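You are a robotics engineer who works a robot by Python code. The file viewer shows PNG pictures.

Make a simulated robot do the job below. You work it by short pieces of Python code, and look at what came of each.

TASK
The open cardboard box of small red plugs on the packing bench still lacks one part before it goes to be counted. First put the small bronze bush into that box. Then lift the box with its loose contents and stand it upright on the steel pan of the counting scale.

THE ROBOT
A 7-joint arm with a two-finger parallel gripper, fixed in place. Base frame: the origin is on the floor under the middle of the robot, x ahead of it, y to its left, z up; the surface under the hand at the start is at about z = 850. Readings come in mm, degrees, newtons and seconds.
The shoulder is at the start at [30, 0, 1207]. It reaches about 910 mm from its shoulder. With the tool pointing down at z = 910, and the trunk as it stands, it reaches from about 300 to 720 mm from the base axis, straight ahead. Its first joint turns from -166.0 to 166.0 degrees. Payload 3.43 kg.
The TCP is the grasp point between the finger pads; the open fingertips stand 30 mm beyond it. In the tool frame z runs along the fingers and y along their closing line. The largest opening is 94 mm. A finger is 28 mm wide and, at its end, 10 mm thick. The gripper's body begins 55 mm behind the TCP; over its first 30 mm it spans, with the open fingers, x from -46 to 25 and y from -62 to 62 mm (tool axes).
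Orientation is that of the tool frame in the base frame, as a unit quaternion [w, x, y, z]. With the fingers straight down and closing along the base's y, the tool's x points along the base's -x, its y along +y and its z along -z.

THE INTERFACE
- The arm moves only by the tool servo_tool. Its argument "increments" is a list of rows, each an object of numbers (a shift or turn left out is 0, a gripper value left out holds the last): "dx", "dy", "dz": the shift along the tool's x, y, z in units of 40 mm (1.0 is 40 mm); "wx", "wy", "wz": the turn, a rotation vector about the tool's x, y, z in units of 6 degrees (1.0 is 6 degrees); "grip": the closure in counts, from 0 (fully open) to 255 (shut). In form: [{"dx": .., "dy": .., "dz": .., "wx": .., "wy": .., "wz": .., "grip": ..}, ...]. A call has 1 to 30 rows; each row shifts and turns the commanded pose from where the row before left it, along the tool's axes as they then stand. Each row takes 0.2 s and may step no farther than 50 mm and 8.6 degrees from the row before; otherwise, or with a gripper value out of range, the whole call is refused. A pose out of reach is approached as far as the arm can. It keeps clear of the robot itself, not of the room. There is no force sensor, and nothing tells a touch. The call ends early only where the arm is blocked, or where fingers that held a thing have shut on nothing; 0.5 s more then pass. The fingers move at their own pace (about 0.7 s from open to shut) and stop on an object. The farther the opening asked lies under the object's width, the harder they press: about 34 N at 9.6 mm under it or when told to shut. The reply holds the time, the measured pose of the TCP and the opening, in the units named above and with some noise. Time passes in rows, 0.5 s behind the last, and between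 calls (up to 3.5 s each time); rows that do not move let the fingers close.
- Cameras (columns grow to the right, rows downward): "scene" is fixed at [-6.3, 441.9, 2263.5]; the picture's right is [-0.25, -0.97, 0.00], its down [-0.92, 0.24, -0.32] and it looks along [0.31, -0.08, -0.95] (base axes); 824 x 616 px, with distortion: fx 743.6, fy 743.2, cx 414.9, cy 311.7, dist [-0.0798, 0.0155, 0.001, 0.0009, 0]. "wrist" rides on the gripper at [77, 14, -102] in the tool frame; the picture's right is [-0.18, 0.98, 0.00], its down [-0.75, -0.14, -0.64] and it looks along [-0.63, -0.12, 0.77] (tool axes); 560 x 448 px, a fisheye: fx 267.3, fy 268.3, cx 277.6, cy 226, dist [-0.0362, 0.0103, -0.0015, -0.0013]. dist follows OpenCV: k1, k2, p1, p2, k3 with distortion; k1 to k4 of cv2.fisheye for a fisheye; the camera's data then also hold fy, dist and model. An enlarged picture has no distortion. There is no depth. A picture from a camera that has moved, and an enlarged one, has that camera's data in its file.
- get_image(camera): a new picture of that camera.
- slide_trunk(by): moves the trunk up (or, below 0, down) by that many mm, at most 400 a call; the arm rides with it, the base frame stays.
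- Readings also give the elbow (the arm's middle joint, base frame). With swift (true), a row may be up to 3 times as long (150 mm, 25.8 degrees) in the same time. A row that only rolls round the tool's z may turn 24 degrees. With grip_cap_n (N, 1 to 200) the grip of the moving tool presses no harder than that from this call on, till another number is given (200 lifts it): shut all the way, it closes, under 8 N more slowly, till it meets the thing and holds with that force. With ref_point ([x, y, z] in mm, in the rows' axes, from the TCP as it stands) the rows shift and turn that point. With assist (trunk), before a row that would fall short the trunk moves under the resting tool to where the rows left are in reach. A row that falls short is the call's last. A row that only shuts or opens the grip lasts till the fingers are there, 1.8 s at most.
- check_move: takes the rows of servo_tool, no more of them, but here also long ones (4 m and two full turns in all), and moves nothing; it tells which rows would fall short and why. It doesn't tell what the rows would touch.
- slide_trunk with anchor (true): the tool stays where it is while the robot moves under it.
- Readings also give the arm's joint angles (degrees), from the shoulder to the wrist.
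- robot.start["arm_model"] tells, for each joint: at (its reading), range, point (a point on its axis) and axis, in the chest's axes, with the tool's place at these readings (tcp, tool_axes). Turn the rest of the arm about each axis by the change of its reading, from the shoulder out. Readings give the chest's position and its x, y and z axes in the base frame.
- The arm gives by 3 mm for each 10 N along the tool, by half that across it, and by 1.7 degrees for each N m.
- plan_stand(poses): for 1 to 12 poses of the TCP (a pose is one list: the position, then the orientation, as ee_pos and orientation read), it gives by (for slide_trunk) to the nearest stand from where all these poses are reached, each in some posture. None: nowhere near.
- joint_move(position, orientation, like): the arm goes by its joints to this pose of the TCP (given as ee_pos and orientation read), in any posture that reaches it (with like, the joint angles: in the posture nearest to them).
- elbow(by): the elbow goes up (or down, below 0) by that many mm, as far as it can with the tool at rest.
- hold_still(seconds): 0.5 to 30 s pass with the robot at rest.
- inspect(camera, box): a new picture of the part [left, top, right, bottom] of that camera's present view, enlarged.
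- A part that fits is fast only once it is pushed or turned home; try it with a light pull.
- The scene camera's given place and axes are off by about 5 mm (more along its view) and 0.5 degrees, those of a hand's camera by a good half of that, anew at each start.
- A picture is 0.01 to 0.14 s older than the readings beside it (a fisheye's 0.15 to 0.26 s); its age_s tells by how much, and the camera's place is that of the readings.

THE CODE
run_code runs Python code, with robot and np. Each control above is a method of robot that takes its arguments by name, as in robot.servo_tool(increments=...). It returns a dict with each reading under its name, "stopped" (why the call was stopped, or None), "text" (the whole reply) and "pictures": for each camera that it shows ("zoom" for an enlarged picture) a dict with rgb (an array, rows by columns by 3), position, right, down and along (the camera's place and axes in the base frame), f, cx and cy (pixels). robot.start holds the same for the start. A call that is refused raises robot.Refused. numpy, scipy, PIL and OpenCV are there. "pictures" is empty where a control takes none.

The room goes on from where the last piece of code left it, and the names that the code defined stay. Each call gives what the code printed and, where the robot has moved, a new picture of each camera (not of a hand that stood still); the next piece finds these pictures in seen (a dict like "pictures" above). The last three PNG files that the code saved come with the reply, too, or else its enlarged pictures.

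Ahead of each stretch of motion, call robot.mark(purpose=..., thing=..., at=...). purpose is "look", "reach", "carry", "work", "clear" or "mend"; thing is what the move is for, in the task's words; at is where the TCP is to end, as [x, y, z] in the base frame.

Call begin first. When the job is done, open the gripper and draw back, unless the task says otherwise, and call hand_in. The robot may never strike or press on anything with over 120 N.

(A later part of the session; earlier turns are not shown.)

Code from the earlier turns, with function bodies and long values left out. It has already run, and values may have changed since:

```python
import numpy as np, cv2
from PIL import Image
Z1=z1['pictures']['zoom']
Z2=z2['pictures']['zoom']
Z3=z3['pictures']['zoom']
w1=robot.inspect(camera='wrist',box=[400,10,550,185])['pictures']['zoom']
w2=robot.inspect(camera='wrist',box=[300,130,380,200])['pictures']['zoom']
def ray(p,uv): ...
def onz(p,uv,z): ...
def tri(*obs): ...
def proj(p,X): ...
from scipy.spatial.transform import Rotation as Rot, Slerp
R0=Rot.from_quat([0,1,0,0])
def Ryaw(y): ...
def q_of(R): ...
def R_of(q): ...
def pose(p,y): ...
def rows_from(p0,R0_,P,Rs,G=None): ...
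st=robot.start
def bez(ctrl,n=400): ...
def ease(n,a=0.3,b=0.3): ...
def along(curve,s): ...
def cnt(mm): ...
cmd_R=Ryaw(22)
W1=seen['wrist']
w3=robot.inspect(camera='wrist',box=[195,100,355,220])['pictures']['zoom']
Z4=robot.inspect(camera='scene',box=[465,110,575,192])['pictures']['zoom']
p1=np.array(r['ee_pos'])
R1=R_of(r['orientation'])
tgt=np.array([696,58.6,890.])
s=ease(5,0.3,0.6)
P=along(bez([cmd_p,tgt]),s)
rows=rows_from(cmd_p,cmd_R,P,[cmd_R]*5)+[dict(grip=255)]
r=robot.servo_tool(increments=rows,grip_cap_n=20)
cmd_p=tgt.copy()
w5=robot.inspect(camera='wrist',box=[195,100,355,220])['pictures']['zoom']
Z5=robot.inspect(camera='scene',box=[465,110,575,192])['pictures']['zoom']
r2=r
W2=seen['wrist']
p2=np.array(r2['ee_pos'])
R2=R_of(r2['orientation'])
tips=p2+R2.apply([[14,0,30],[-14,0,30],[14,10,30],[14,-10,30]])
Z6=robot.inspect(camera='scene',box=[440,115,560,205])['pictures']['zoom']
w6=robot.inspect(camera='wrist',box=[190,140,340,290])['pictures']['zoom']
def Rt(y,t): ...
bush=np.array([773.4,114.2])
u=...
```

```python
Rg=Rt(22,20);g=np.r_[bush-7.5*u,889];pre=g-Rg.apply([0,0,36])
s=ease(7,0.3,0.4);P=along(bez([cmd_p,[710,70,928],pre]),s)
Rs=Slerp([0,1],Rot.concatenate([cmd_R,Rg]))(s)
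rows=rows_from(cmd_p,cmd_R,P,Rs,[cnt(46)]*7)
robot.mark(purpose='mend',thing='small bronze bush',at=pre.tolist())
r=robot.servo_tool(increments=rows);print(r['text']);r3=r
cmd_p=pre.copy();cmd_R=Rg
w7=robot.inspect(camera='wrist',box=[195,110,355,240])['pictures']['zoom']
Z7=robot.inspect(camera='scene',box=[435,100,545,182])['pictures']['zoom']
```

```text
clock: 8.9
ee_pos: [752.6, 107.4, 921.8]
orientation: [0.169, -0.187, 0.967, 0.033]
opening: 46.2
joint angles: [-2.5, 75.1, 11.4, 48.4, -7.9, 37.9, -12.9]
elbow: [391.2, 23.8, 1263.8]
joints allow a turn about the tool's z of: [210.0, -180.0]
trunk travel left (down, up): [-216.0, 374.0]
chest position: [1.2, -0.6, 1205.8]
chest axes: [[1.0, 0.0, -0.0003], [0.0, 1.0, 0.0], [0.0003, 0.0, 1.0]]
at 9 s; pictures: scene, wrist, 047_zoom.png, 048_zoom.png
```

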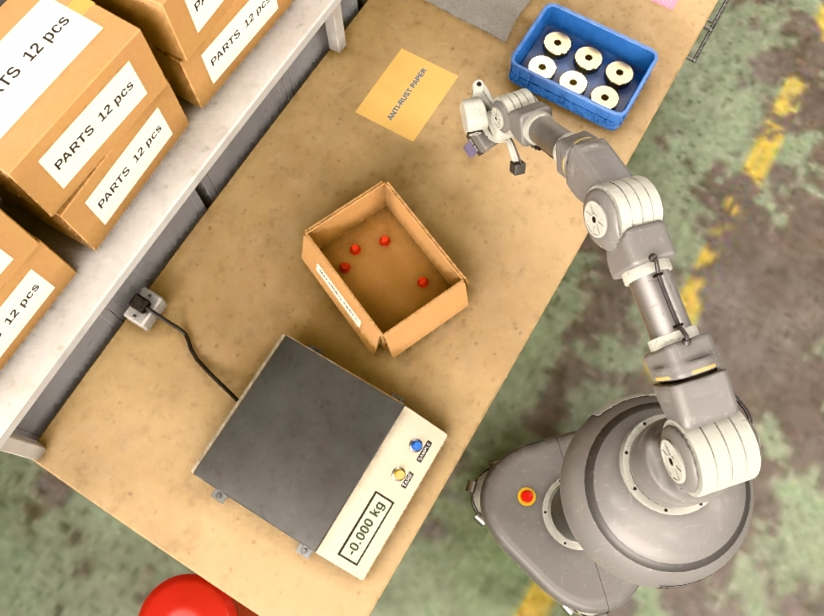

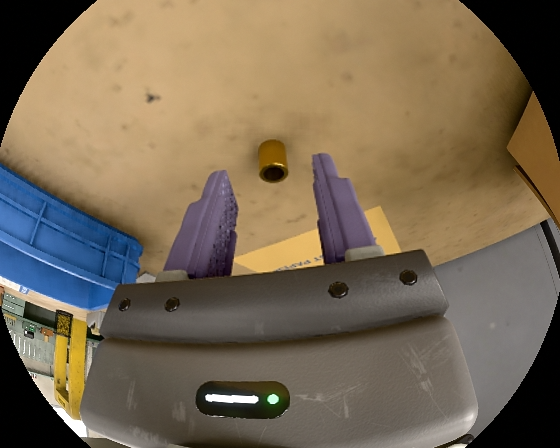

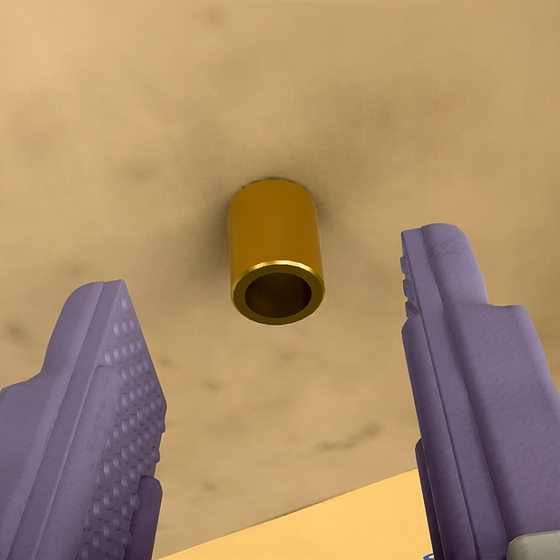

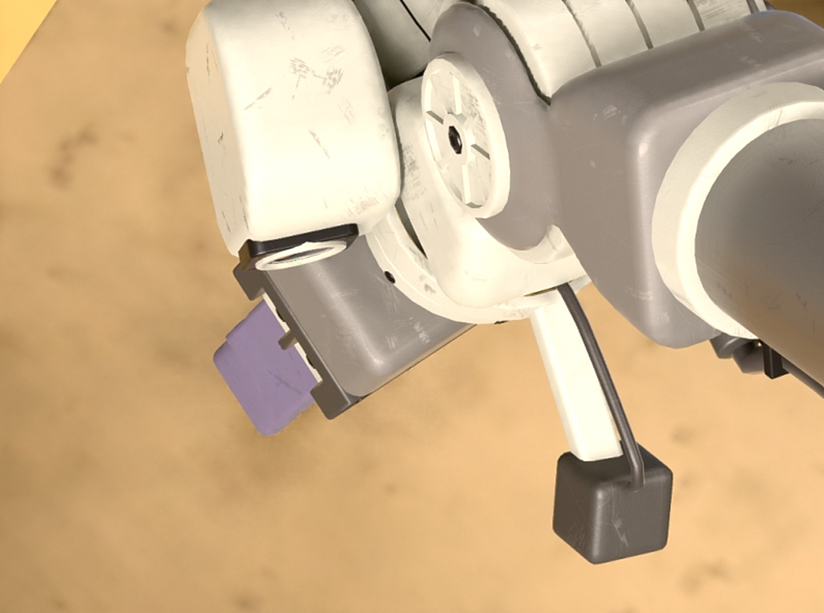

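```python
W3=seen['wrist']
w8=robot.inspect(camera='wrist',box=[125,72,180,127])['pictures']['zoom']
gray=cv2.GaussianBlur(w8['rgb'].astype(np.float32).mean(2),(0,0),10);yy,xx=np.unravel_index(gray.argmin(),gray.shape);print(xx,yy)
from scipy.optimize import least_squares
def corr(p,c):
    q=dict(p);M=np.array([p['right'],p['down'],p['along']]).T
    q['position']=np.array(p['position'])+M@c[:3]
    M2=M@Rot.from_rotvec(np.radians(c[3:6])).as_matrix()
    q['right'],q['down'],q['along']=M2.T
    return q
RD=[st,None,r2,r3]
PO=[(np.array(st['ee_pos']),R_of(st['orientation'])),(p1,R1),(p2,R2),(np.array(r3['ee_pos']),R_of(r3['orientation']))]
# obs: name -> list of (picture, uv, pose index or None for scene)
OB={'spot':[(Z2,(470,177),None),(w2,(176,423),0),(w3,(161,340),1),(w5,(109,502),2),(w8,(xx,yy),3)],
 'bush0':[(Z2,(408,312),None),(w2,(272,337),0),(w3,(285.5,261),1)],
 'bush1':[(Z5,(74,263),None),(w7,(278,294.5),3)],
 'cA':[(Z1,(413,56),None),(w1,(218,540),0)],'cB':[(Z1,(181,208),None),(w1,(390,466),0)],
 'cC':[(Z1,(405,508),None),(w1,(493,158),0)],'cD':[(Z1,(645,343),None),(w1,(212,339),0)],
 'f1':[(Z1,(661,419),None),(w1,(163,318),0)],'f2':[(Z1,(438,574),None),(w1,(376,167),0)],'f3':[(Z1,(667,360),None),(w1,(140,360),0)]}
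# tool points: (picture, uv, pose index, tool xyz, is wrist)
TO=[(w3,(108,336),1,(14,-26.8,30),1),(w3,(420,281),1,(14,26.8,30),1),(w3,(153,459),1,(-14,-26.8,30),1),(w5,(259,308),2,(14,0,30),1),
    (w7,(123,280),3,(14,-23.6,30),1),(w7,(402,232),3,(14,23.6,30),1),(w7,(166,404),3,(-14,-23.6,30),1),(Z4,(478,334),1,(14,-26.8,30),0)]
def solve():
    names=list(OB);n=len(PO)
    x0=np.r_[np.zeros(12+6*n),np.concatenate([tri(*[(p,uv) for p,uv,_ in OB[k]])[0] for k in names])]
    def cam(p,i,x):
        if i is None: return corr(p,x[:6])
        return corr(p,x[6:12]+x[12+6*i:18+6*i])
    def ang(p,uv,X):
        o,d=ray(p,uv);v=X-o;return np.degrees(np.cross(d,v/np.linalg.norm(v))),np.linalg.norm(v)
    def f(x):
        res=[x[:6]/[5,5,8,.5,.5,.5],x[6:12]/[3,3,4,.3,.3,.3],x[12:12+6*n]/np.tile([.6,.6,.6,.2,.2,.2],n)]
        for j,k in enumerate(names):
            X=x[12+6*n+3*j:15+6*n+3*j]
            for p,uv,i in OB[k]:
                a,d=ang(cam(p,i,x),uv,X);res.append(a/np.degrees((1.5 if k[0] in 'cf' else .5)/d))
        for p,uv,i,t,w in TO:
            X=PO[i][0]+PO[i][1].apply(t)
            a,d=ang(corr(p,x[6:12] if w else x[:6]),uv,X);res.append(a/np.degrees((0.8 if w else 1.2)/d))
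        return np.concatenate(res)
    so=least_squares(f,x0);x=so.x;sd=np.sqrt(np.diag(np.linalg.inv(so.jac.T@so.jac)))
    print('cost',so.cost,'scene',np.round(x[:6],2).tolist(),'wrist',np.round(x[6:12],2).tolist())
    pts={k:x[12+6*n+3*j:15+6*n+3*j] for j,k in enumerate(names)}
    for j,k in enumerate(names): print(k,pts[k],sd[12+6*n+3*j:15+6*n+3*j])
    return x,pts
xs,pts=solve()
print('bush top in tool',PO[3][1].inv().apply(pts['bush1']-PO[3][0]))
wc=corr(w7,xs[6:12]+xs[30:36])
b=pts['bush1']
for z in (850,853,856): print(z,proj(wc,[np.r_[b[:2]-9.5*u,z]]))
print(cmd_p)
```

```text
300 303
cost 11.90865923387134 scene [-0.3, 1.74, -1.54, -0.28, -0.33, -0.22] wrist [2.27, -0.86, 1.79, 0.03, 0.01, -0.06]
spot [738.6  30.9 848.5] [2.1 0.9 3.2]
bush0 [698.1  59.8 872.5] [1.8 0.7 3.1]
bush1 [776.1 115.3 873.7] [1.7 0.8 2. ]
cA [695.  328.5 948.5] [2.7 2.  3.6]
cB [625.9 501.2 946.6] [2.8 2.9 3.7]
cC [389.6 407.7 947.1] [2.1 2.8 3.7]
cD [458.6 234.5 948.9] [1.7 1.9 3.7]
f1 [433.3 226.1 866.8] [1.7 2.1 4.3]
f2 [365.2 395.3 865.7] [2.1 2.9 4.2]
f3 [469.8 209.8 867.2] [1.8 1.9 4.4]
bush top in tool [-7.  -1.5 53.7]
850 [[263.1 180.2]]
853 [[263.7 190.1]]
856 [[264.4 200.2]]
[755.  106.8 922.8]
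at 9 s; pictures: 050_zoom.png
```

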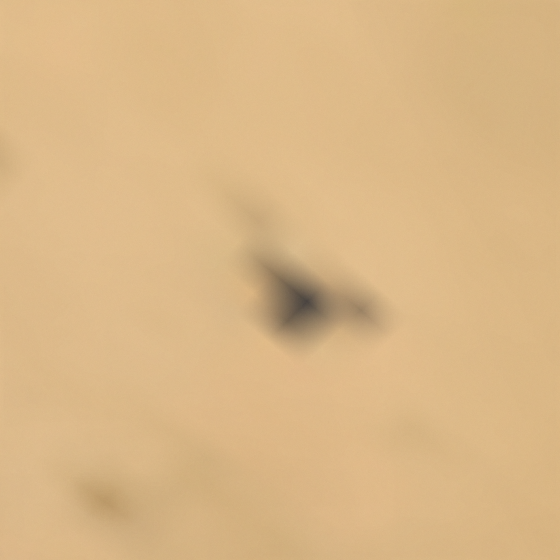

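```python
g=np.r_[pts['bush1'][:2]-7.5*u,886.0]+np.array([2.0,-0.6,0.8])
s=ease(4,0.3,0.6);P=along(bez([cmd_p,g]),s)
rows=rows_from(cmd_p,cmd_R,P,[cmd_R]*4)
c=robot.check_move(increments=rows)['text'];print(g,c)
if 'every row' in c:
    robot.mark(purpose='mend',thing='small bronze bush',at=g.tolist())
    r=robot.servo_tool(increments=rows);print(r['text']);r4=r
    cmd_p=g.copy()
    w9=robot.inspect(camera='wrist',box=[195,110,355,240])['pictures']['zoom']
```

```text
[771.2 111.9 886.8] every row is in reach
clock: 10.3
ee_pos: [769.3, 113.5, 887.0]
orientation: [0.169, -0.187, 0.967, 0.033]
opening: 46.2
joint angles: [-4.0, 84.8, 11.6, 33.5, -7.8, 42.9, -13.9]
elbow: [393.1, 34.6, 1202.5]
joints allow a turn about the tool's z of: [200.0, -170.0]
trunk travel left (down, up): [-216.0, 374.0]
chest position: [1.1, -0.7, 1205.8]
chest axes: [[1.0, 0.0, -0.0003], [0.0, 1.0, 0.0], [0.0003, 0.0, 1.0]]
at 10 s; pictures: scene, wrist, 053_zoom.png
```

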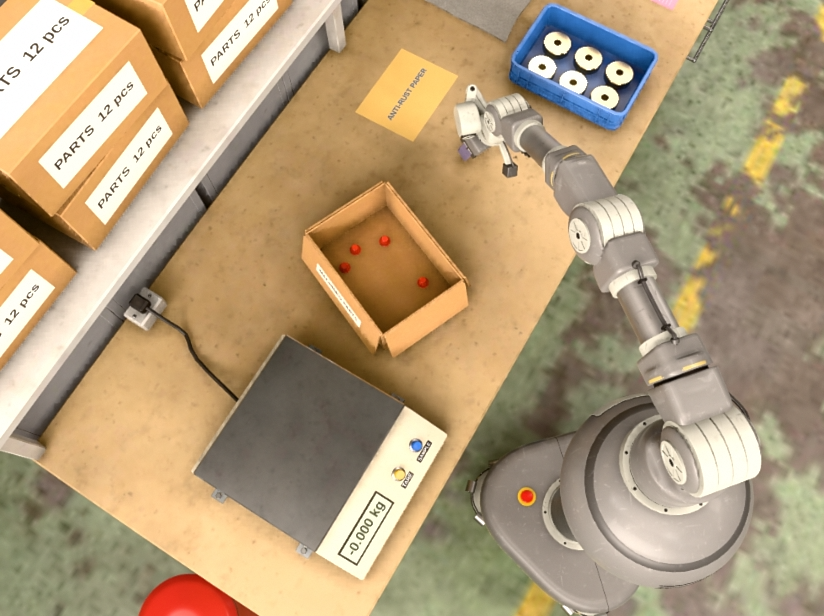

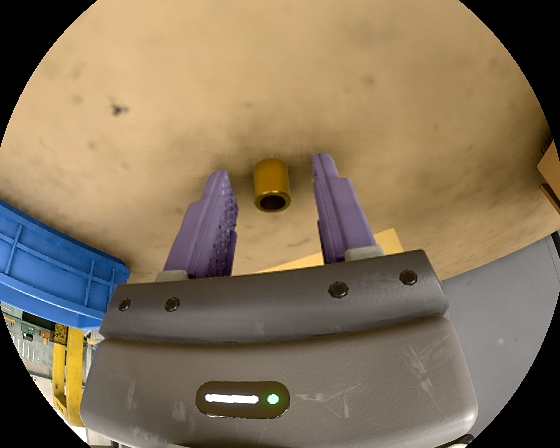

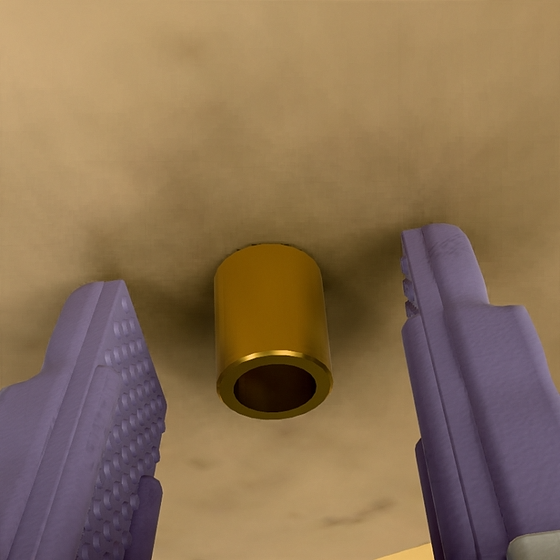

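```python
PO.append((np.array(r4['ee_pos']),R_of(r4['orientation'])))
OB['bush1'].append((w9,(275,388),4))
w10=robot.inspect(camera='wrist',box=[90,82,145,137])['pictures']['zoom']
gray=cv2.GaussianBlur(w10['rgb'].astype(np.float32).mean(2),(0,0),10);yy,xx=np.unravel_index(gray.argmin(),gray.shape);print(xx,yy)
OB['spot'].append((w10,(xx,yy),4))
xs,pts=solve()
bt=PO[4][1].inv().apply(pts['bush1']-PO[4][0]);print('bush top in tool',bt)
if abs(bt[0]+3)<4 and abs(bt[1])<3:
    robot.mark(purpose='mend',thing='small bronze bush',at=cmd_p.tolist())
    r=robot.servo_tool(increments=[dict(grip=255)],grip_cap_n=7);print(r['text'])
    w11=robot.inspect(camera='wrist',box=[195,110,355,240])['pictures']['zoom']
```

```text
325 322
cost 12.46037590210101 scene [-0.27, 1.91, -1.76, -0.27, -0.34, -0.22] wrist [2.31, -0.91, 1.35, -0.02, 0.0, -0.04]
spot [738.8  30.9 848.7] [1.8 0.8 2.6]
bush0 [698.2  59.9 872.7] [1.7 0.7 2.8]
bush1 [776.2 115.4 873.9] [1.6 0.7 1.6]
cA [695.  328.6 948.8] [2.7 1.9 3.5]
cB [626.  501.2 946.9] [2.8 2.8 3.6]
cC [389.6 407.8 947.3] [2.  2.8 3.7]
cD [458.6 234.5 949.1] [1.7 1.9 3.7]
f1 [433.3 226.1 867.1] [1.7 2.1 4.2]
f2 [365.2 395.4 865.9] [2.  2.9 4.2]
f3 [469.9 209.8 867.5] [1.8 1.9 4.3]
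bush top in tool [-2.3 -0.8 14.8]
clock: 12.6
ee_pos: [769.4, 114.0, 886.8]
orientation: [0.168, -0.187, 0.967, 0.033]
opening: 18.1
joint angles: [-4.1, 85.0, 11.6, 33.1, -7.8, 43.3, -13.9]
elbow: [395.0, 33.5, 1204.1]
joints allow a turn about the tool's z of: [200.0, -170.0]
trunk travel left (down, up): [-216.0, 374.0]
chest position: [1.2, -0.6, 1205.8]
chest axes: [[1.0, 0.0, -0.0003], [0.0, 1.0, -0.0001], [0.0003, 0.0001, 1.0]]
at 13 s; pictures: scene, wrist, 055_zoom.png, 057_zoom.png
```

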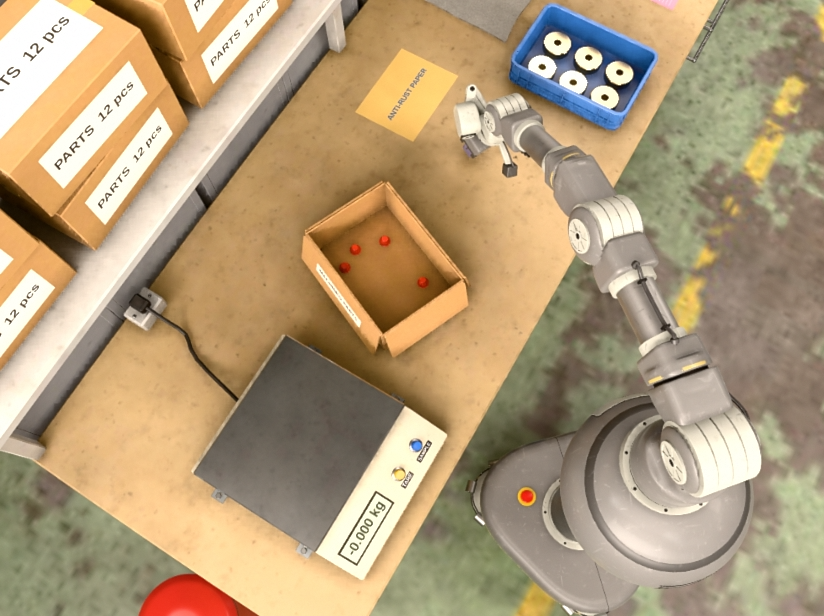

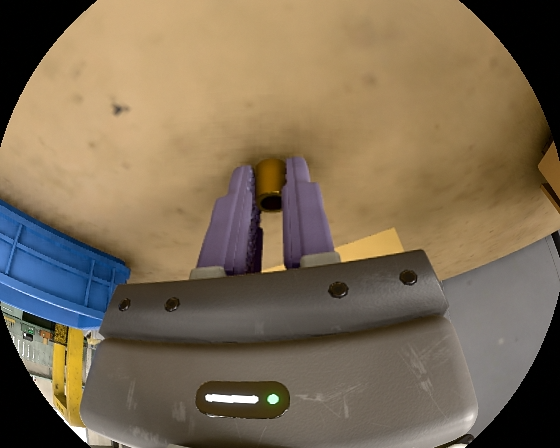

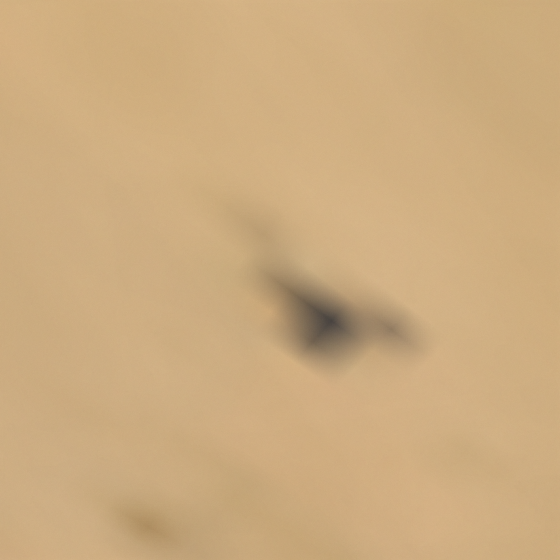

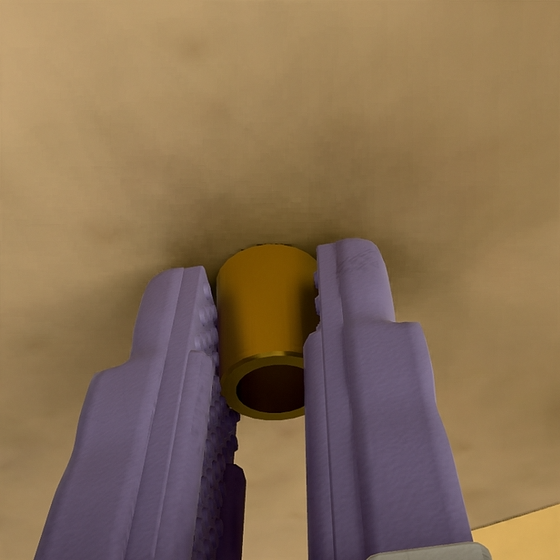

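```python
Z1c=corr(Z1,xs[:6]);Z3c=corr(Z3,xs[:6])
C=np.array([pts[k] for k in ('cA','cB','cC','cD')]);bc=C.mean(0)
e=(C[0]-C[3]+C[1]-C[2])[:2];ub=e/np.linalg.norm(e);vb=np.array([-ub[1],ub[0]]);print(bc,np.degrees(np.arctan2(ub[1],ub[0])))
def inbox(X): d=np.array(X)[:2]-bc[:2];return np.array([d@ub,d@vb])
for uv in [(411,229),(324,255),(293,308),(526,353)]: print('plug',inbox(onz(Z1c,uv,856)))
for z in (850,854,858): print('floor corner',z,inbox(onz(Z1c,(417,123),z)),inbox(C[0]))
# camera housing corners, in tool frame, from the scene views
for nm,Z,i,uvs in [('Z7',Z7,3,[(556,455),(597,562),(667,545),(672,470),(556,520)])]:
    Zc=corr(Z,xs[:6])
    print('cam centre px',proj(Zc,PO[i][0]+PO[i][1].apply([77,14,-102])),PO[i][1].apply([77,14,-102]))
    for uv in uvs:
        print(uv,[round(float((onz(Zc,uv,PO[i][0][2]+h)-PO[i][0])[:2]@u),1) for h in (60,80,100)])
```

```text
[542.3 368.  948. ] 21.638653195322068
plug [ 60.8 -39.3]
plug [80.4 20.6]
plug [60.5 60.1]
plug [-60.4 -49.3]
floor corner 850 [127.4 -91.4] [127.4 -93. ]
floor corner 854 [125.6 -90.3] [127.4 -93. ]
floor corner 858 [123.9 -89.3] [127.4 -93. ]
cam centre px [[587.9 482.8]] [-104.5  -27.    69.8]
(556, 455) [-91.8, -99.4, -107.0]
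(597, 562) [-123.2, -130.4, -137.5]
(667, 545) [-130.3, -137.3, -144.4]
(672, 470) [-113.7, -121.0, -128.3]
(556, 520) [-107.0, -114.4, -121.8]
at 13 s; pictures: none, as the robot has not moved
```

```python
spot=bc[:2]+22*ub
tgt=np.r_[spot,985]
s=ease(14,0.3,0.35);P=along(bez([cmd_p,[752,108,1060],np.r_[spot,1085],tgt]),s)
for p in P: print(p,inbox(p))
rows=rows_from(cmd_p,cmd_R,P,[cmd_R]*len(P))
c=robot.check_move(increments=rows)['text'];print(c)
ok=all(p[2]>1005 for p in P if -160<inbox(p)[1]<-50)
if 'every row' in c and ok:
    robot.mark(purpose='carry',thing='small bronze bush',at=np.r_[spot,892].tolist())
    r=robot.servo_tool(increments=rows);print(r['text']);r5=r
    cmd_p=tgt.copy()
```

```text
[770.2 111.9 894.3] [ 117.4 -322.2]
[766.2 113.9 915.6] [ 114.4 -318.8]
[756.3 122.5 945.8] [ 108.4 -307.2]
[739.8 140.5 976.7] [  99.7 -284.3]
[ 719.1  165.5 1001.9] [  89.7 -253.5]
[ 696.4  194.3 1020.6] [  79.2 -218.4]
[ 672.7  225.3 1033.6] [  68.6 -180.8]
[ 648.5  257.7 1041.3] [  58.  -141.7]
[ 624.2  290.8 1043.6] [  47.6 -102. ]
[ 600.4  323.5 1039.5] [ 37.6 -62.9]
[ 580.1  351.8 1027.7] [ 29.1 -29. ]
[ 567.1  370.  1009. ] [23.8 -7.3]
[563.  375.8 991.5] [22.1 -0.5]
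[562.7 376.2 985. ] [22. -0.]
every row is in reach
clock: 15.9
ee_pos: [560.7, 376.5, 984.0]
orientation: [0.168, -0.187, 0.967, 0.033]
opening: 18.1
joint angles: [-37.5, 54.5, -1.0, 80.1, -9.5, 26.5, 23.1]
elbow: [285.7, 193.6, 1388.1]
joints allow a turn about the tool's z of: [200.0, -230.0]
trunk travel left (down, up): [-216.0, 374.0]
chest position: [1.1, -0.5, 1205.8]
chest axes: [[1.0, 0.0, -0.0003], [0.0, 1.0, -0.0002], [0.0003, 0.0002, 1.0]]
at 16 s; pictures: scene, wrist
```

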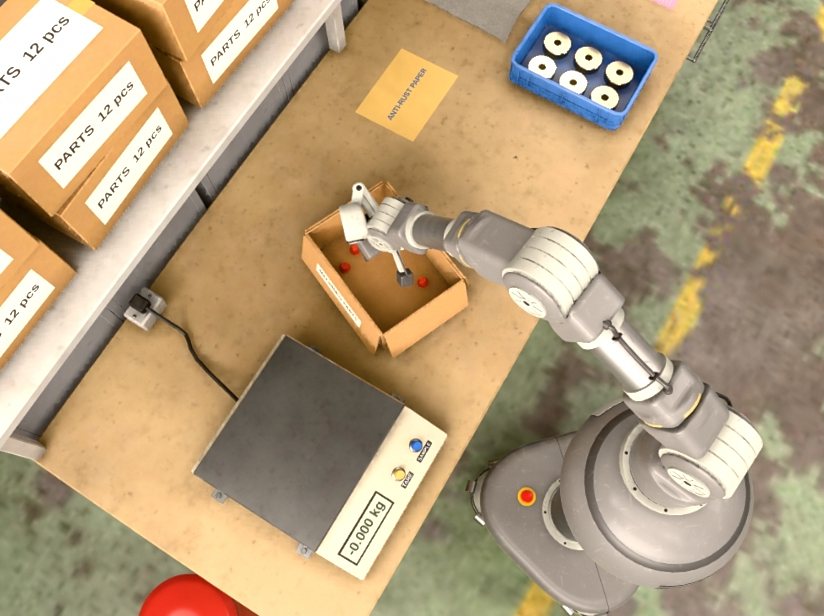

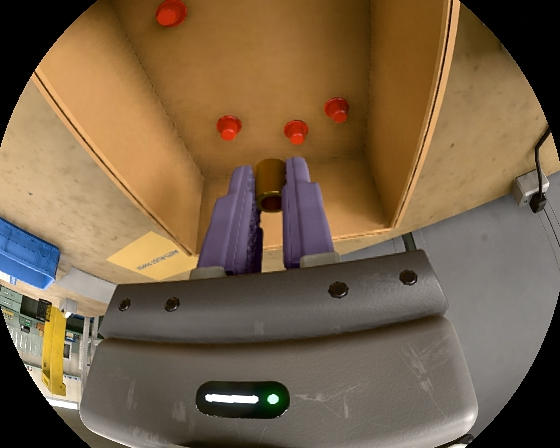

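```python
W5=seen['wrist']
PO.append((np.array(r5['ee_pos']),R_of(r5['orientation'])))
w12=robot.inspect(camera='wrist',box=[180,85,410,275])['pictures']['zoom']
w13=robot.inspect(camera='wrist',box=[205,75,365,175])['pictures']['zoom']
Z8=robot.inspect(camera='scene',box=[290,175,490,365])['pictures']['zoom']
wc=corr(w12,xs[6:12]);print(proj(wc,C[:2]))
```

```text
[[ 57.7 463.9]
 [471.  405.4]]
at 16 s; pictures: 062_zoom.png, 063_zoom.png, 064_zoom.png
```

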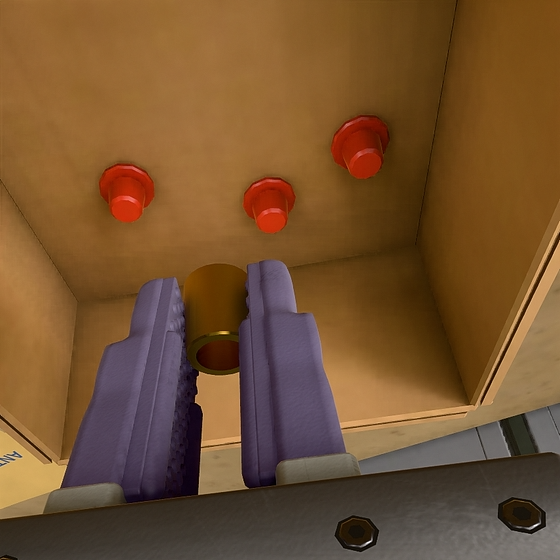

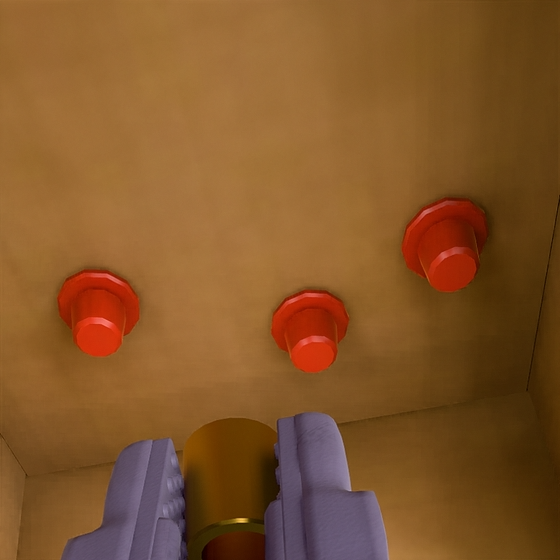

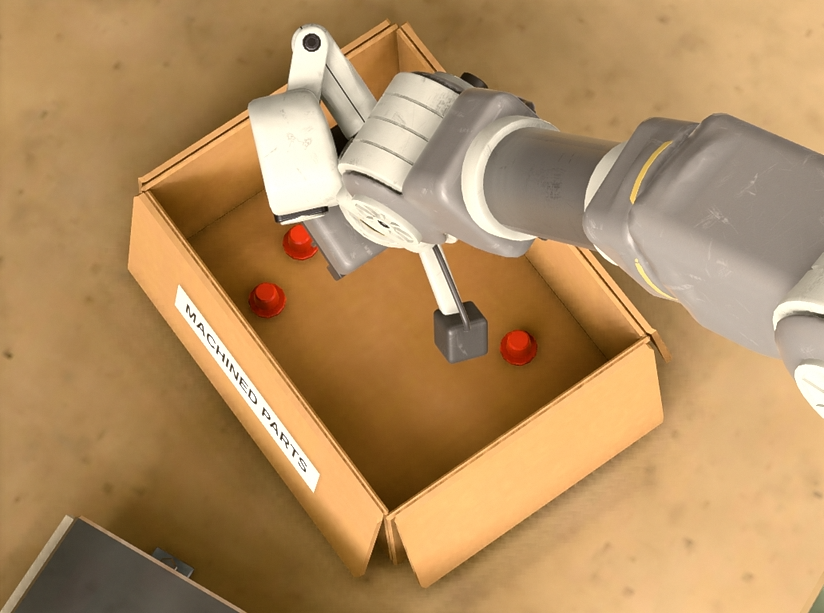

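```python
OB['cA'].append((w12,(58,461),5));OB['cB'].append((w12,(472,406),5))
OB['p1']=[(Z1,(411,221),None),(w13,(98,339),5)]
OB['p2']=[(Z1,(323,247),None),(w13,(313,355),5),(w1,(265,450),0)]
OB['p3']=[(Z1,(291,301),None),(w13,(453,271),5),(w1,(302,418),0)]
OB['floorA']=[(Z1,(417,123),None),(w12,(77,302),5)]
xs,pts=solve()
wc=corr(w13,xs[6:12]+xs[42:48]);Z1c=corr(Z1,xs[:6])
print('flanges',tri((Z1c,(412,229)),(wc,(98,305))),tri((Z1c,(324,255)),(wc,(310,322))),tri((Z1c,(293,308)),(wc,(445,238))))
C=np.array([pts[k] for k in ('cA','cB','cC','cD')]);bc=C.mean(0)
e=(C[0]-C[3]+C[1]-C[2])[:2];ub=e/np.linalg.norm(e);vb=np.array([-ub[1],ub[0]]);print(bc,np.degrees(np.arctan2(ub[1],ub[0])),inbox(r5['ee_pos']))
```

```text
cost 20.43013674788021 scene [-2.81, 0.39, -0.99, -0.33, -0.22, -0.34] wrist [2.13, -0.78, 1.2, 0.02, 0.04, 0.1]
spot [738.9  31.  848.5] [1.6 0.7 2.3]
bush0 [698.1  60.  873. ] [1.5 0.6 2.5]
bush1 [776.1 115.5 874. ] [1.5 0.6 1.5]
cA [695.7 328.7 947.9] [2.1 1.3 2.2]
cB [626.4 501.4 947.5] [2.2 2.  2.3]
cC [390.  407.9 949.2] [1.8 2.1 2.9]
cD [458.7 234.8 950.7] [1.6 1.6 3.2]
f1 [433.3 226.4 869.4] [1.6 1.6 3.6]
f2 [365.6 395.5 868.3] [1.8 2.1 3.3]
f3 [469.8 210.1 869.5] [1.7 1.5 3.7]
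p1 [614.2 353.  866.1] [2.3 1.  3.2]
p2 [610.3 416.2 865.7] [1.7 1.3 2.1]
p3 [576.1 446.1 866.4] [1.7 1.5 2.2]
floorA [692.8 329.6 851.9] [3.8 1.5 4.8]
flanges (array([615.4, 352.6, 849.6]), array([0.1, 0.1])) (array([610.7, 416.7, 850.7]), array([0.4, 0.4])) (array([576.2, 446.2, 852.8]), array([0.7, 0.7]))
[542.7 368.2 948.8] 21.600413549953114 [19.8  1.1]
at 16 s; pictures: none, as the robot has not moved
```

```python
tgt=np.r_[cmd_p[:2]+1.5*ub,891.5]
s=ease(7,0.25,0.6);P=along(bez([cmd_p,tgt]),s)
robot.mark(purpose='carry',thing='small bronze bush',at=tgt.tolist())
r=robot.servo_tool(increments=rows_from(cmd_p,cmd_R,P,[cmd_R]*len(P)));print(r['text']);r6=r
cmd_p=tgt.copy()
if r['stopped'] is None and r['opening']>15:
    robot.mark(purpose='clear',thing='small bronze bush',at=tgt.tolist())
    r=robot.servo_tool(increments=[dict(grip=int(cnt(38)))]);print(r['text'])
    w14=robot.inspect(camera='wrist',box=[150,90,400,280])['pictures']['zoom']
```

```text
clock: 17.8
ee_pos: [562.8, 376.7, 890.4]
orientation: [0.168, -0.187, 0.967, 0.033]
opening: 18.1
joint angles: [-38.2, 65.5, -2.2, 76.1, -9.6, 19.6, 24.2]
elbow: [303.9, 213.3, 1323.1]
joints allow a turn about the tool's z of: [200.0, -230.0]
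trunk travel left (down, up): [-216.0, 374.0]
chest position: [1.2, -0.5, 1205.8]
chest axes: [[1.0, 0.0, -0.0003], [0.0, 1.0, -0.0002], [0.0003, 0.0002, 1.0]]
clock: 18.5
ee_pos: [563.1, 376.8, 892.5]
orientation: [0.168, -0.187, 0.967, 0.033]
opening: 38.9
joint angles: [-38.2, 65.5, -2.2, 76.0, -9.6, 19.7, 24.2]
elbow: [303.9, 213.3, 1323.1]
joints allow a turn about the tool's z of: [200.0, -230.0]
trunk travel left (down, up): [-216.0, 374.0]
chest position: [1.1, -0.5, 1205.8]
chest axes: [[1.0, 0.0, -0.0003], [0.0, 1.0, -0.0002], [0.0003, 0.0002, 1.0]]
at 19 s; pictures: scene, wrist, 067_zoom.png
```

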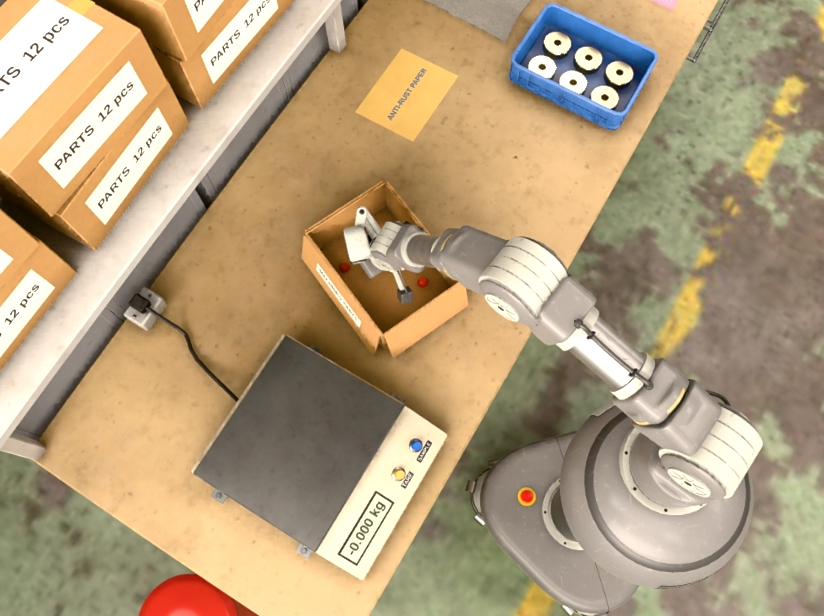

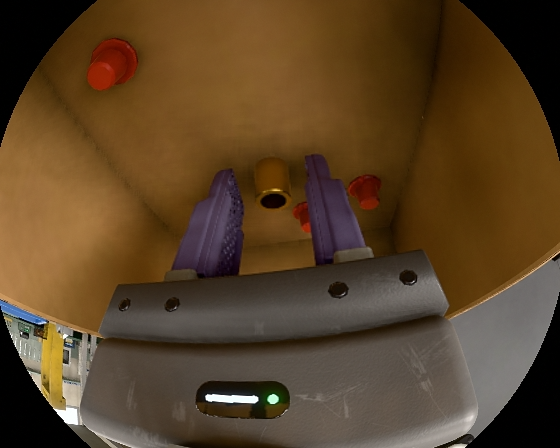

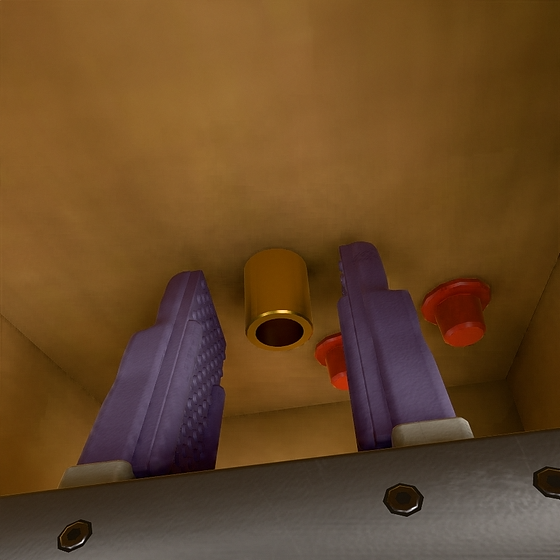

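```python
yawb=np.degrees(np.arctan2(ub[1],ub[0]))
gw=bc[:2]+4*ub-99*vb
tgt=np.r_[gw,994]
s=ease(10,0.3,0.35);P=along(bez([cmd_p,np.r_[cmd_p[:2]-10*ub,1005],np.r_[gw+45*vb,1022],tgt]),s)
Rs=Slerp([0,1],Rot.concatenate([cmd_R,Ryaw(yawb)]))(np.clip((s-0.12)/0.8,0,1))
for p in P: print(p,inbox(p))
rows=rows_from(cmd_p,cmd_R,P,Rs,[None]*5+[cnt(52)]*5)
c=robot.check_move(increments=rows)['text'];print(c)
ok=all(p[2]>990 for p in P if inbox(p)[1]<-45)
if 'every row' in c and ok:
    robot.mark(purpose='reach',thing='open cardboard box of small red plugs',at=np.r_[gw,934].tolist())
    r=robot.servo_tool(increments=rows);print(r['text']);r7=r
    cmd_p=tgt.copy();cmd_R=Ryaw(yawb)
    w15=robot.inspect(camera='wrist',box=[150,10,400,270])['pictures']['zoom']
    w16=robot.inspect(camera='wrist',box=[430,0,560,130])['pictures']['zoom']
    Z9=robot.inspect(camera='scene',box=[290,175,490,365])['pictures']['zoom']
```

```text
[563.7 376.5 897.7] [22.5 -0. ]
[562.5 375.2 914.5] [20.9 -0.8]
[561.3 371.7 937.3] [18.5 -3.6]
[560.8 365.1 960.6] [15.7 -9.5]
[561.7 354.2 982.1] [ 12.5 -20. ]
[564.7 337.2 998.8] [  9.  -36.9]
[ 570.2  315.1 1005.8] [  6.  -59.5]
[ 576.6  294.8 1002.7] [  4.5 -80.7]
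[581.2 281.9 996.7] [  4.  -94.4]
[582.9 277.6 994. ] [  4. -99.]
every row is in reach
clock: 21.0
ee_pos: [582.3, 277.0, 993.4]
orientation: [-0.003, -0.188, 0.982, 0.0]
opening: 51.6
joint angles: [-23.6, 57.7, 5.6, 69.3, -5.9, 53.5, 8.6]
elbow: [329.2, 130.7, 1368.6]
joints allow a turn about the tool's z of: [190.0, -210.0]
trunk travel left (down, up): [-216.0, 374.0]
chest position: [1.2, -0.4, 1205.8]
chest axes: [[1.0, 0.0, -0.0004], [0.0, 1.0, -0.0002], [0.0004, 0.0002, 1.0]]
at 21 s; pictures: scene, wrist, 071_zoom.png, 072_zoom.png, 073_zoom.png
```

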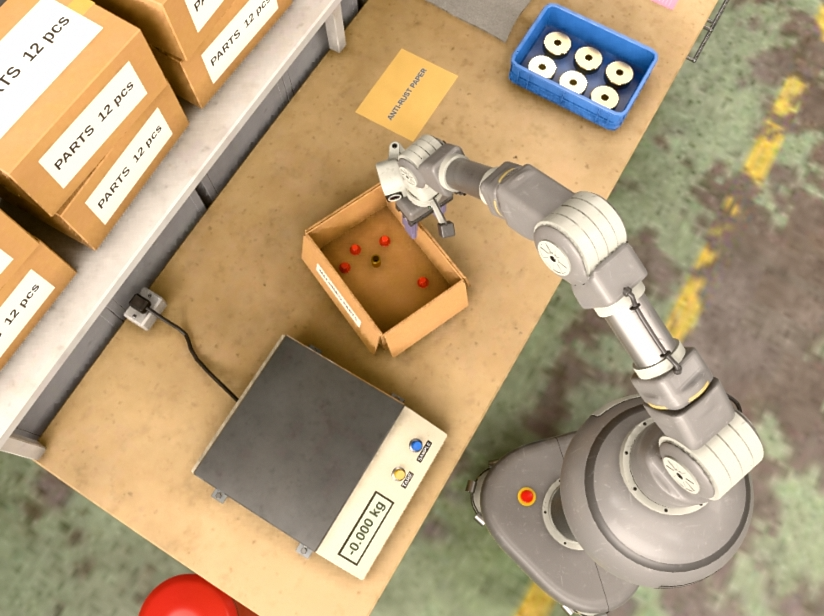

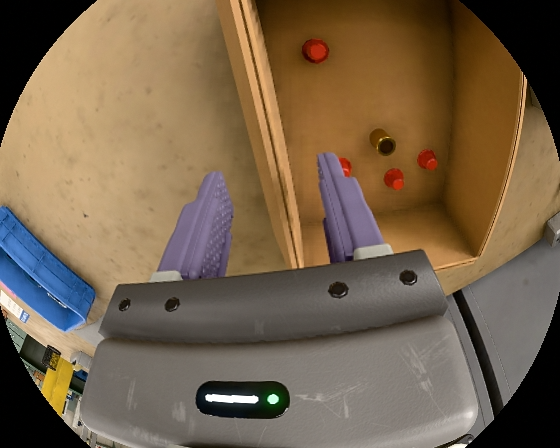

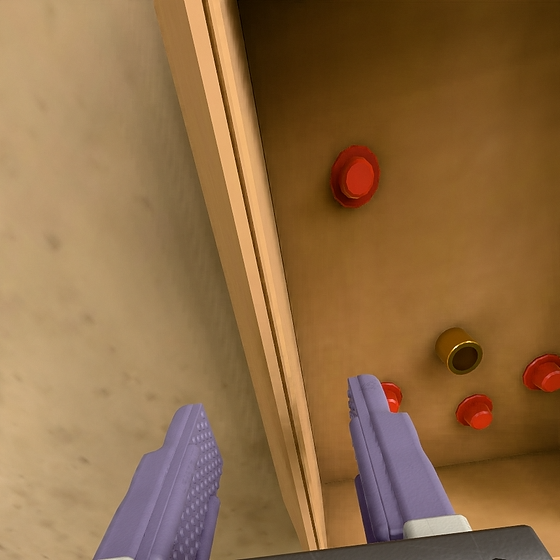

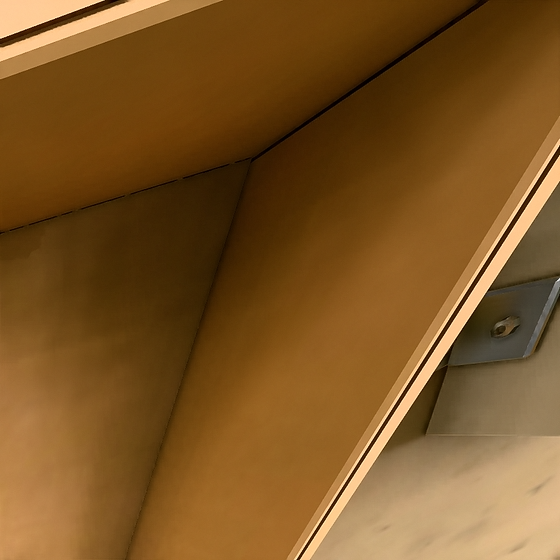

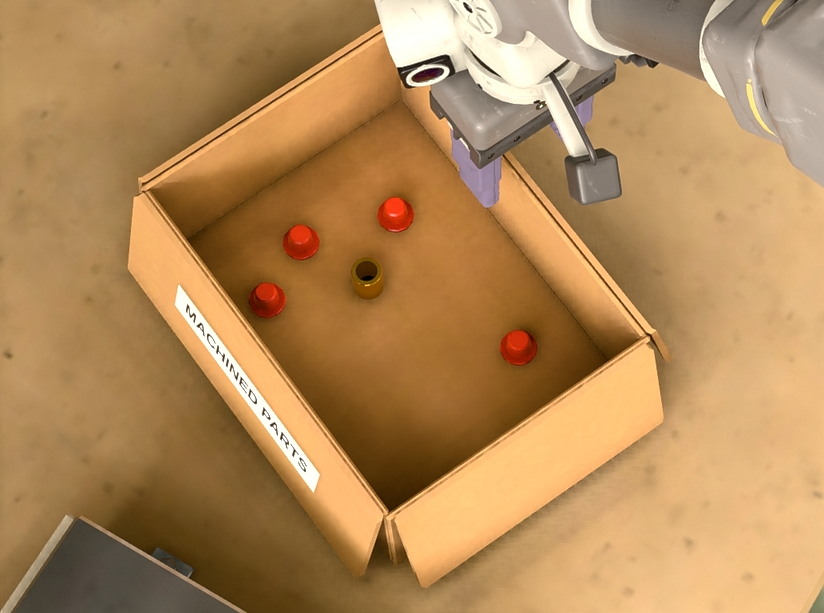

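```python
PO.append((np.array(r7['ee_pos']),R_of(r7['orientation'])))
wc=corr(w15,xs[6:12])
def intool(X,i=-1): return PO[i][1].inv().apply(np.array(X)-PO[i][0])
for row in (20,200,380):
    line=w15['rgb'][row].astype(float).mean(1);d=np.abs(np.diff(line));idx=[i for i in range(140,340) if d[i]>7 and d[i]>=d[i-2:i+3].max()]
    print(row,[(i,round(float(intool(onz(wc,(i+.5,row),949))[1]),1),round(float(intool(onz(wc,(i+.5,row),869))[1]),1)) for i in idx])
w17=robot.inspect(camera='wrist',box=[520,0,560,60])['pictures']['zoom']
w18=robot.inspect(camera='wrist',box=[500,0,560,130])['pictures']['zoom']
Z10=robot.inspect(camera='scene',box=[255,320,365,400])['pictures']['zoom']
```

```text
20 [(188, -0.2, -10.4), (205, 3.8, -4.2), (208, 4.5, -3.1), (211, 5.2, -2.0), (222, 7.8, 2.0), (229, 9.5, 4.6), (233, 10.4, 6.1), (239, 11.8, 8.3)]
200 [(204, -7.5, -21.8), (229, -0.2, -10.5), (243, 3.8, -4.2), (248, 5.3, -1.9), (257, 7.9, 2.2), (270, 11.7, 8.0), (336, 30.9, 37.9), (339, 31.7, 39.3)]
380 [(251, -7.6, -21.9), (270, -0.3, -10.7), (280, 3.5, -4.7), (284, 5.0, -2.4), (302, 11.8, 8.3)]
Traceback (most recent call last):
  File "code22", line 8, in <module>
    w17=robot.inspect(camera='wrist',box=[520,0,560,60])['pictures']['zoom']
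        ~~~~~~~~~~~~~^^^^^^^^^^^^^^^^^^^^^^^^^^^^^^^^^^^
Refused: the op, or a key or number that it needs
at 21 s; pictures: none, as the robot has not moved
```

```python
outs=[]
for b in ([490,20,560,130],[470,0,560,130],[450,0,560,110],[500,30,560,120]):
    try: outs.append(robot.inspect(camera='wrist',box=b)['pictures']['zoom']);print(b,'ok')
    except robot.Refused as e: print(b,e)
    if len(outs)==2: break
Z10=robot.inspect(camera='scene',box=[255,320,365,400])['pictures']['zoom']
```

```text
[490, 20, 560, 130] ok
[470, 0, 560, 130] ok
at 21 s; pictures: 075_zoom.png, 076_zoom.png, 077_zoom.png
```

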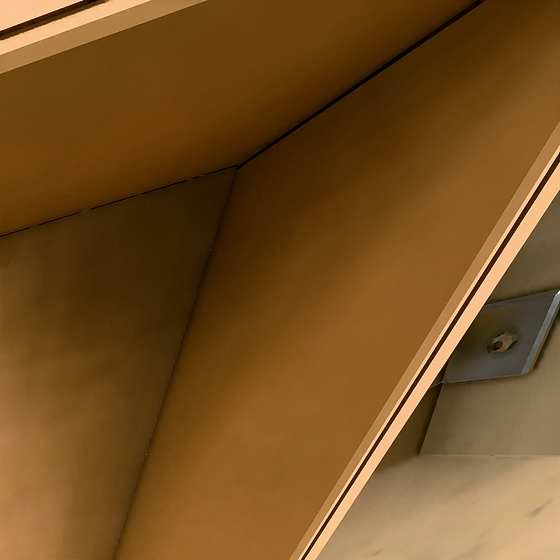

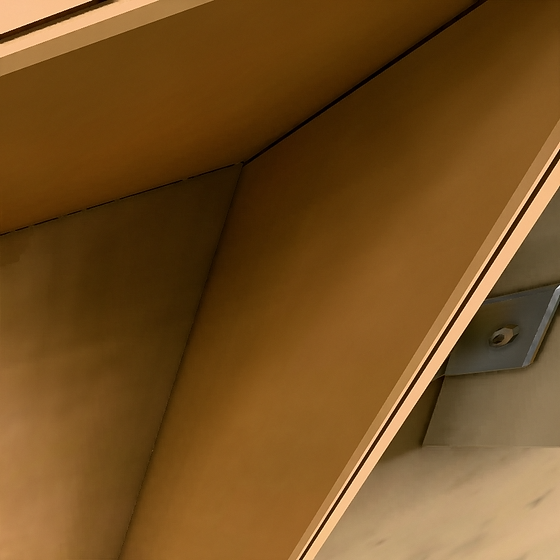

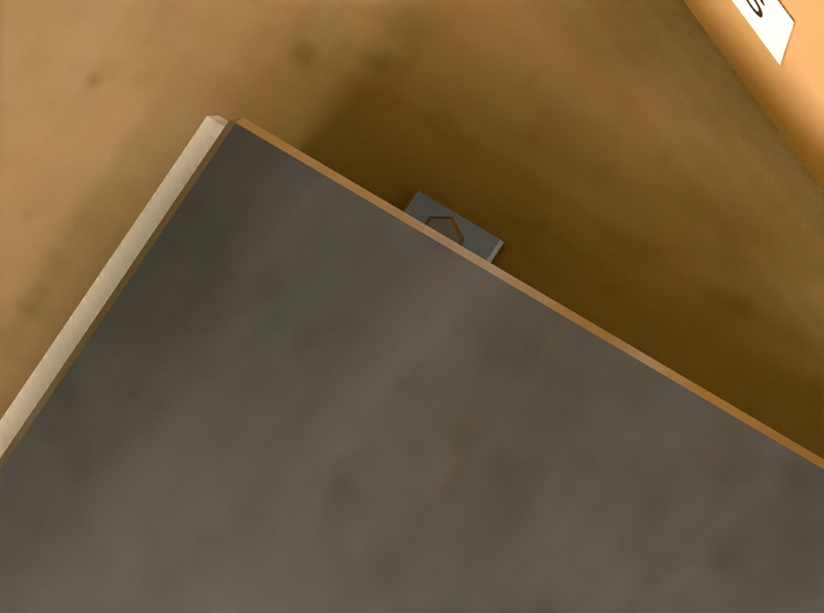

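```python
OB['foot']=[(Z10,(442,231),None),(w1,(527,201),0),(w16,(508,326),6)]
OB['p2'].append((w15,(479,418),6));OB['p3'].append((w15,(551,381),6))
OB['p4']=[(Z1,(526,345),None),(w15,(359,181),6)]
OB['bush2']=[(Z9,(367,272),None),(w15,(464,358),6)]
xs,pts=solve()
def wcam(p,i): return corr(p,xs[6:12]+xs[12+6*i:18+6*i])
def scam(p): return corr(p,xs[:6])
k1=onz(wcam(w16,6),(426,434),850);k2=onz(wcam(w1,0),(509,246),850);print(k1,k2)
for z in (900,920,930,940,950,960): print(z,onz(scam(Z10),(213,113),z))
for z in (920,940,960):
    Pn=np.array([onz(scam(Z3),uv,z) for uv in [(342,33),(598,182),(405,502),(141,332)]]);print(z,Pn,np.linalg.norm(Pn-np.roll(Pn,1,0),axis=1),Pn.mean(0))
    e=Pn[0]-Pn[3]+Pn[1]-Pn[2];print(np.degrees(np.arctan2(e[1],e[0])))
```

```text
cost 23.98483792818787 scene [-4.15, 0.78, -2.31, -0.32, -0.19, -0.3] wrist [2.04, -0.87, 1.05, -0.02, 0.07, 0.12]
spot [739.4  30.7 847.8] [1.5 0.7 2.2]
bush0 [698.7  59.8 872. ] [1.4 0.6 2.4]
bush1 [776.3 115.6 873.9] [1.4 0.6 1.5]
cA [696.2 328.9 947.2] [2.  1.2 2.1]
cB [626.9 502.  946.7] [2.  1.9 2.2]
cC [390.2 408.6 948.1] [1.6 1.9 2.8]
cD [459.  235.1 949.6] [1.6 1.5 3.1]
f1 [433.5 226.6 868.1] [1.6 1.5 3.5]
f2 [365.8 396.1 866.9] [1.7 2.  3.2]
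f3 [470.1 210.3 868.3] [1.6 1.5 3.6]
p1 [615.1 353.2 864.4] [2.1 1.  3.1]
p2 [610.7 416.6 864.4] [1.5 1.1 1.9]
p3 [576.8 446.8 864.9] [1.5 1.3 2. ]
floorA [693.5 329.8 850.8] [3.7 1.5 4.8]
foot [415.6 542.8 876.7] [1.7 2.2 2.6]
p4 [506.1 299.9 866.4] [1.2 0.9 2.8]
bush2 [570.8 381.6 875. ] [1.4 1.1 2.3]
[444.4 589.2 850. ] [446.8 589.6 850. ]
900 [453.3 591.6 900. ]
920 [446.5 589.5 920. ]
930 [443.2 588.4 930. ]
940 [439.8 587.3 940. ]
950 [436.4 586.3 950. ]
960 [433.1 585.2 960. ]
920 [[443.1 585.8 920. ]
 [258.3 400.1 920. ]
 [ 45.1 613.6 920. ]
 [230.7 797.7 920. ]] [300.  262.  301.7 261.5] [244.3 599.3 920. ]
-44.9893094244374
940 [[436.4 583.7 940. ]
 [254.4 400.8 940. ]
 [ 44.3 611.1 940. ]
 [227.2 792.5 940. ]] [295.5 258.1 297.2 257.6] [240.6 597.  940. ]
-44.9893094244374
960 [[429.7 581.7 960. ]
 [250.4 401.5 960. ]
 [ 43.5 608.6 960. ]
 [223.7 787.3 960. ]] [291.1 254.2 292.7 253.7] [236.8 594.8 960. ]
-44.9893094244374
at 21 s; pictures: none, as the robot has not moved
```

```python
tgt=np.r_[cmd_p[:2]-1.0*vb,934]
s=ease(5,0.3,0.6);P=along(bez([cmd_p,tgt]),s)
rows=rows_from(cmd_p,cmd_R,P,[cmd_R]*len(P))+[{},dict(grip=255)]
robot.mark(purpose='reach',thing='open cardboard box of small red plugs',at=tgt.tolist())
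r=robot.servo_tool(increments=rows,grip_cap_n=28);print(r['text']);r8=r
cmd_p=tgt.copy()
w19=robot.inspect(camera='wrist',box=[150,10,400,270])['pictures']['zoom']
Z11=robot.inspect(camera='scene',box=[290,175,490,365])['pictures']['zoom']
```

```text
clock: 23.7
ee_pos: [582.5, 277.9, 932.8]
orientation: [-0.002, -0.188, 0.982, -0.001]
opening: 19.4
joint angles: [-23.9, 63.8, 5.1, 68.2, -6.2, 48.5, 8.7]
elbow: [341.2, 143.0, 1333.9]
joints allow a turn about the tool's z of: [190.0, -210.0]
trunk travel left (down, up): [-216.0, 374.0]
chest position: [1.3, -0.6, 1205.8]
chest axes: [[1.0, -0.0001, -0.0004], [0.0001, 1.0, -0.0001], [0.0004, 0.0001, 1.0]]
at 24 s; pictures: scene, wrist, 079_zoom.png, 080_zoom.png
```

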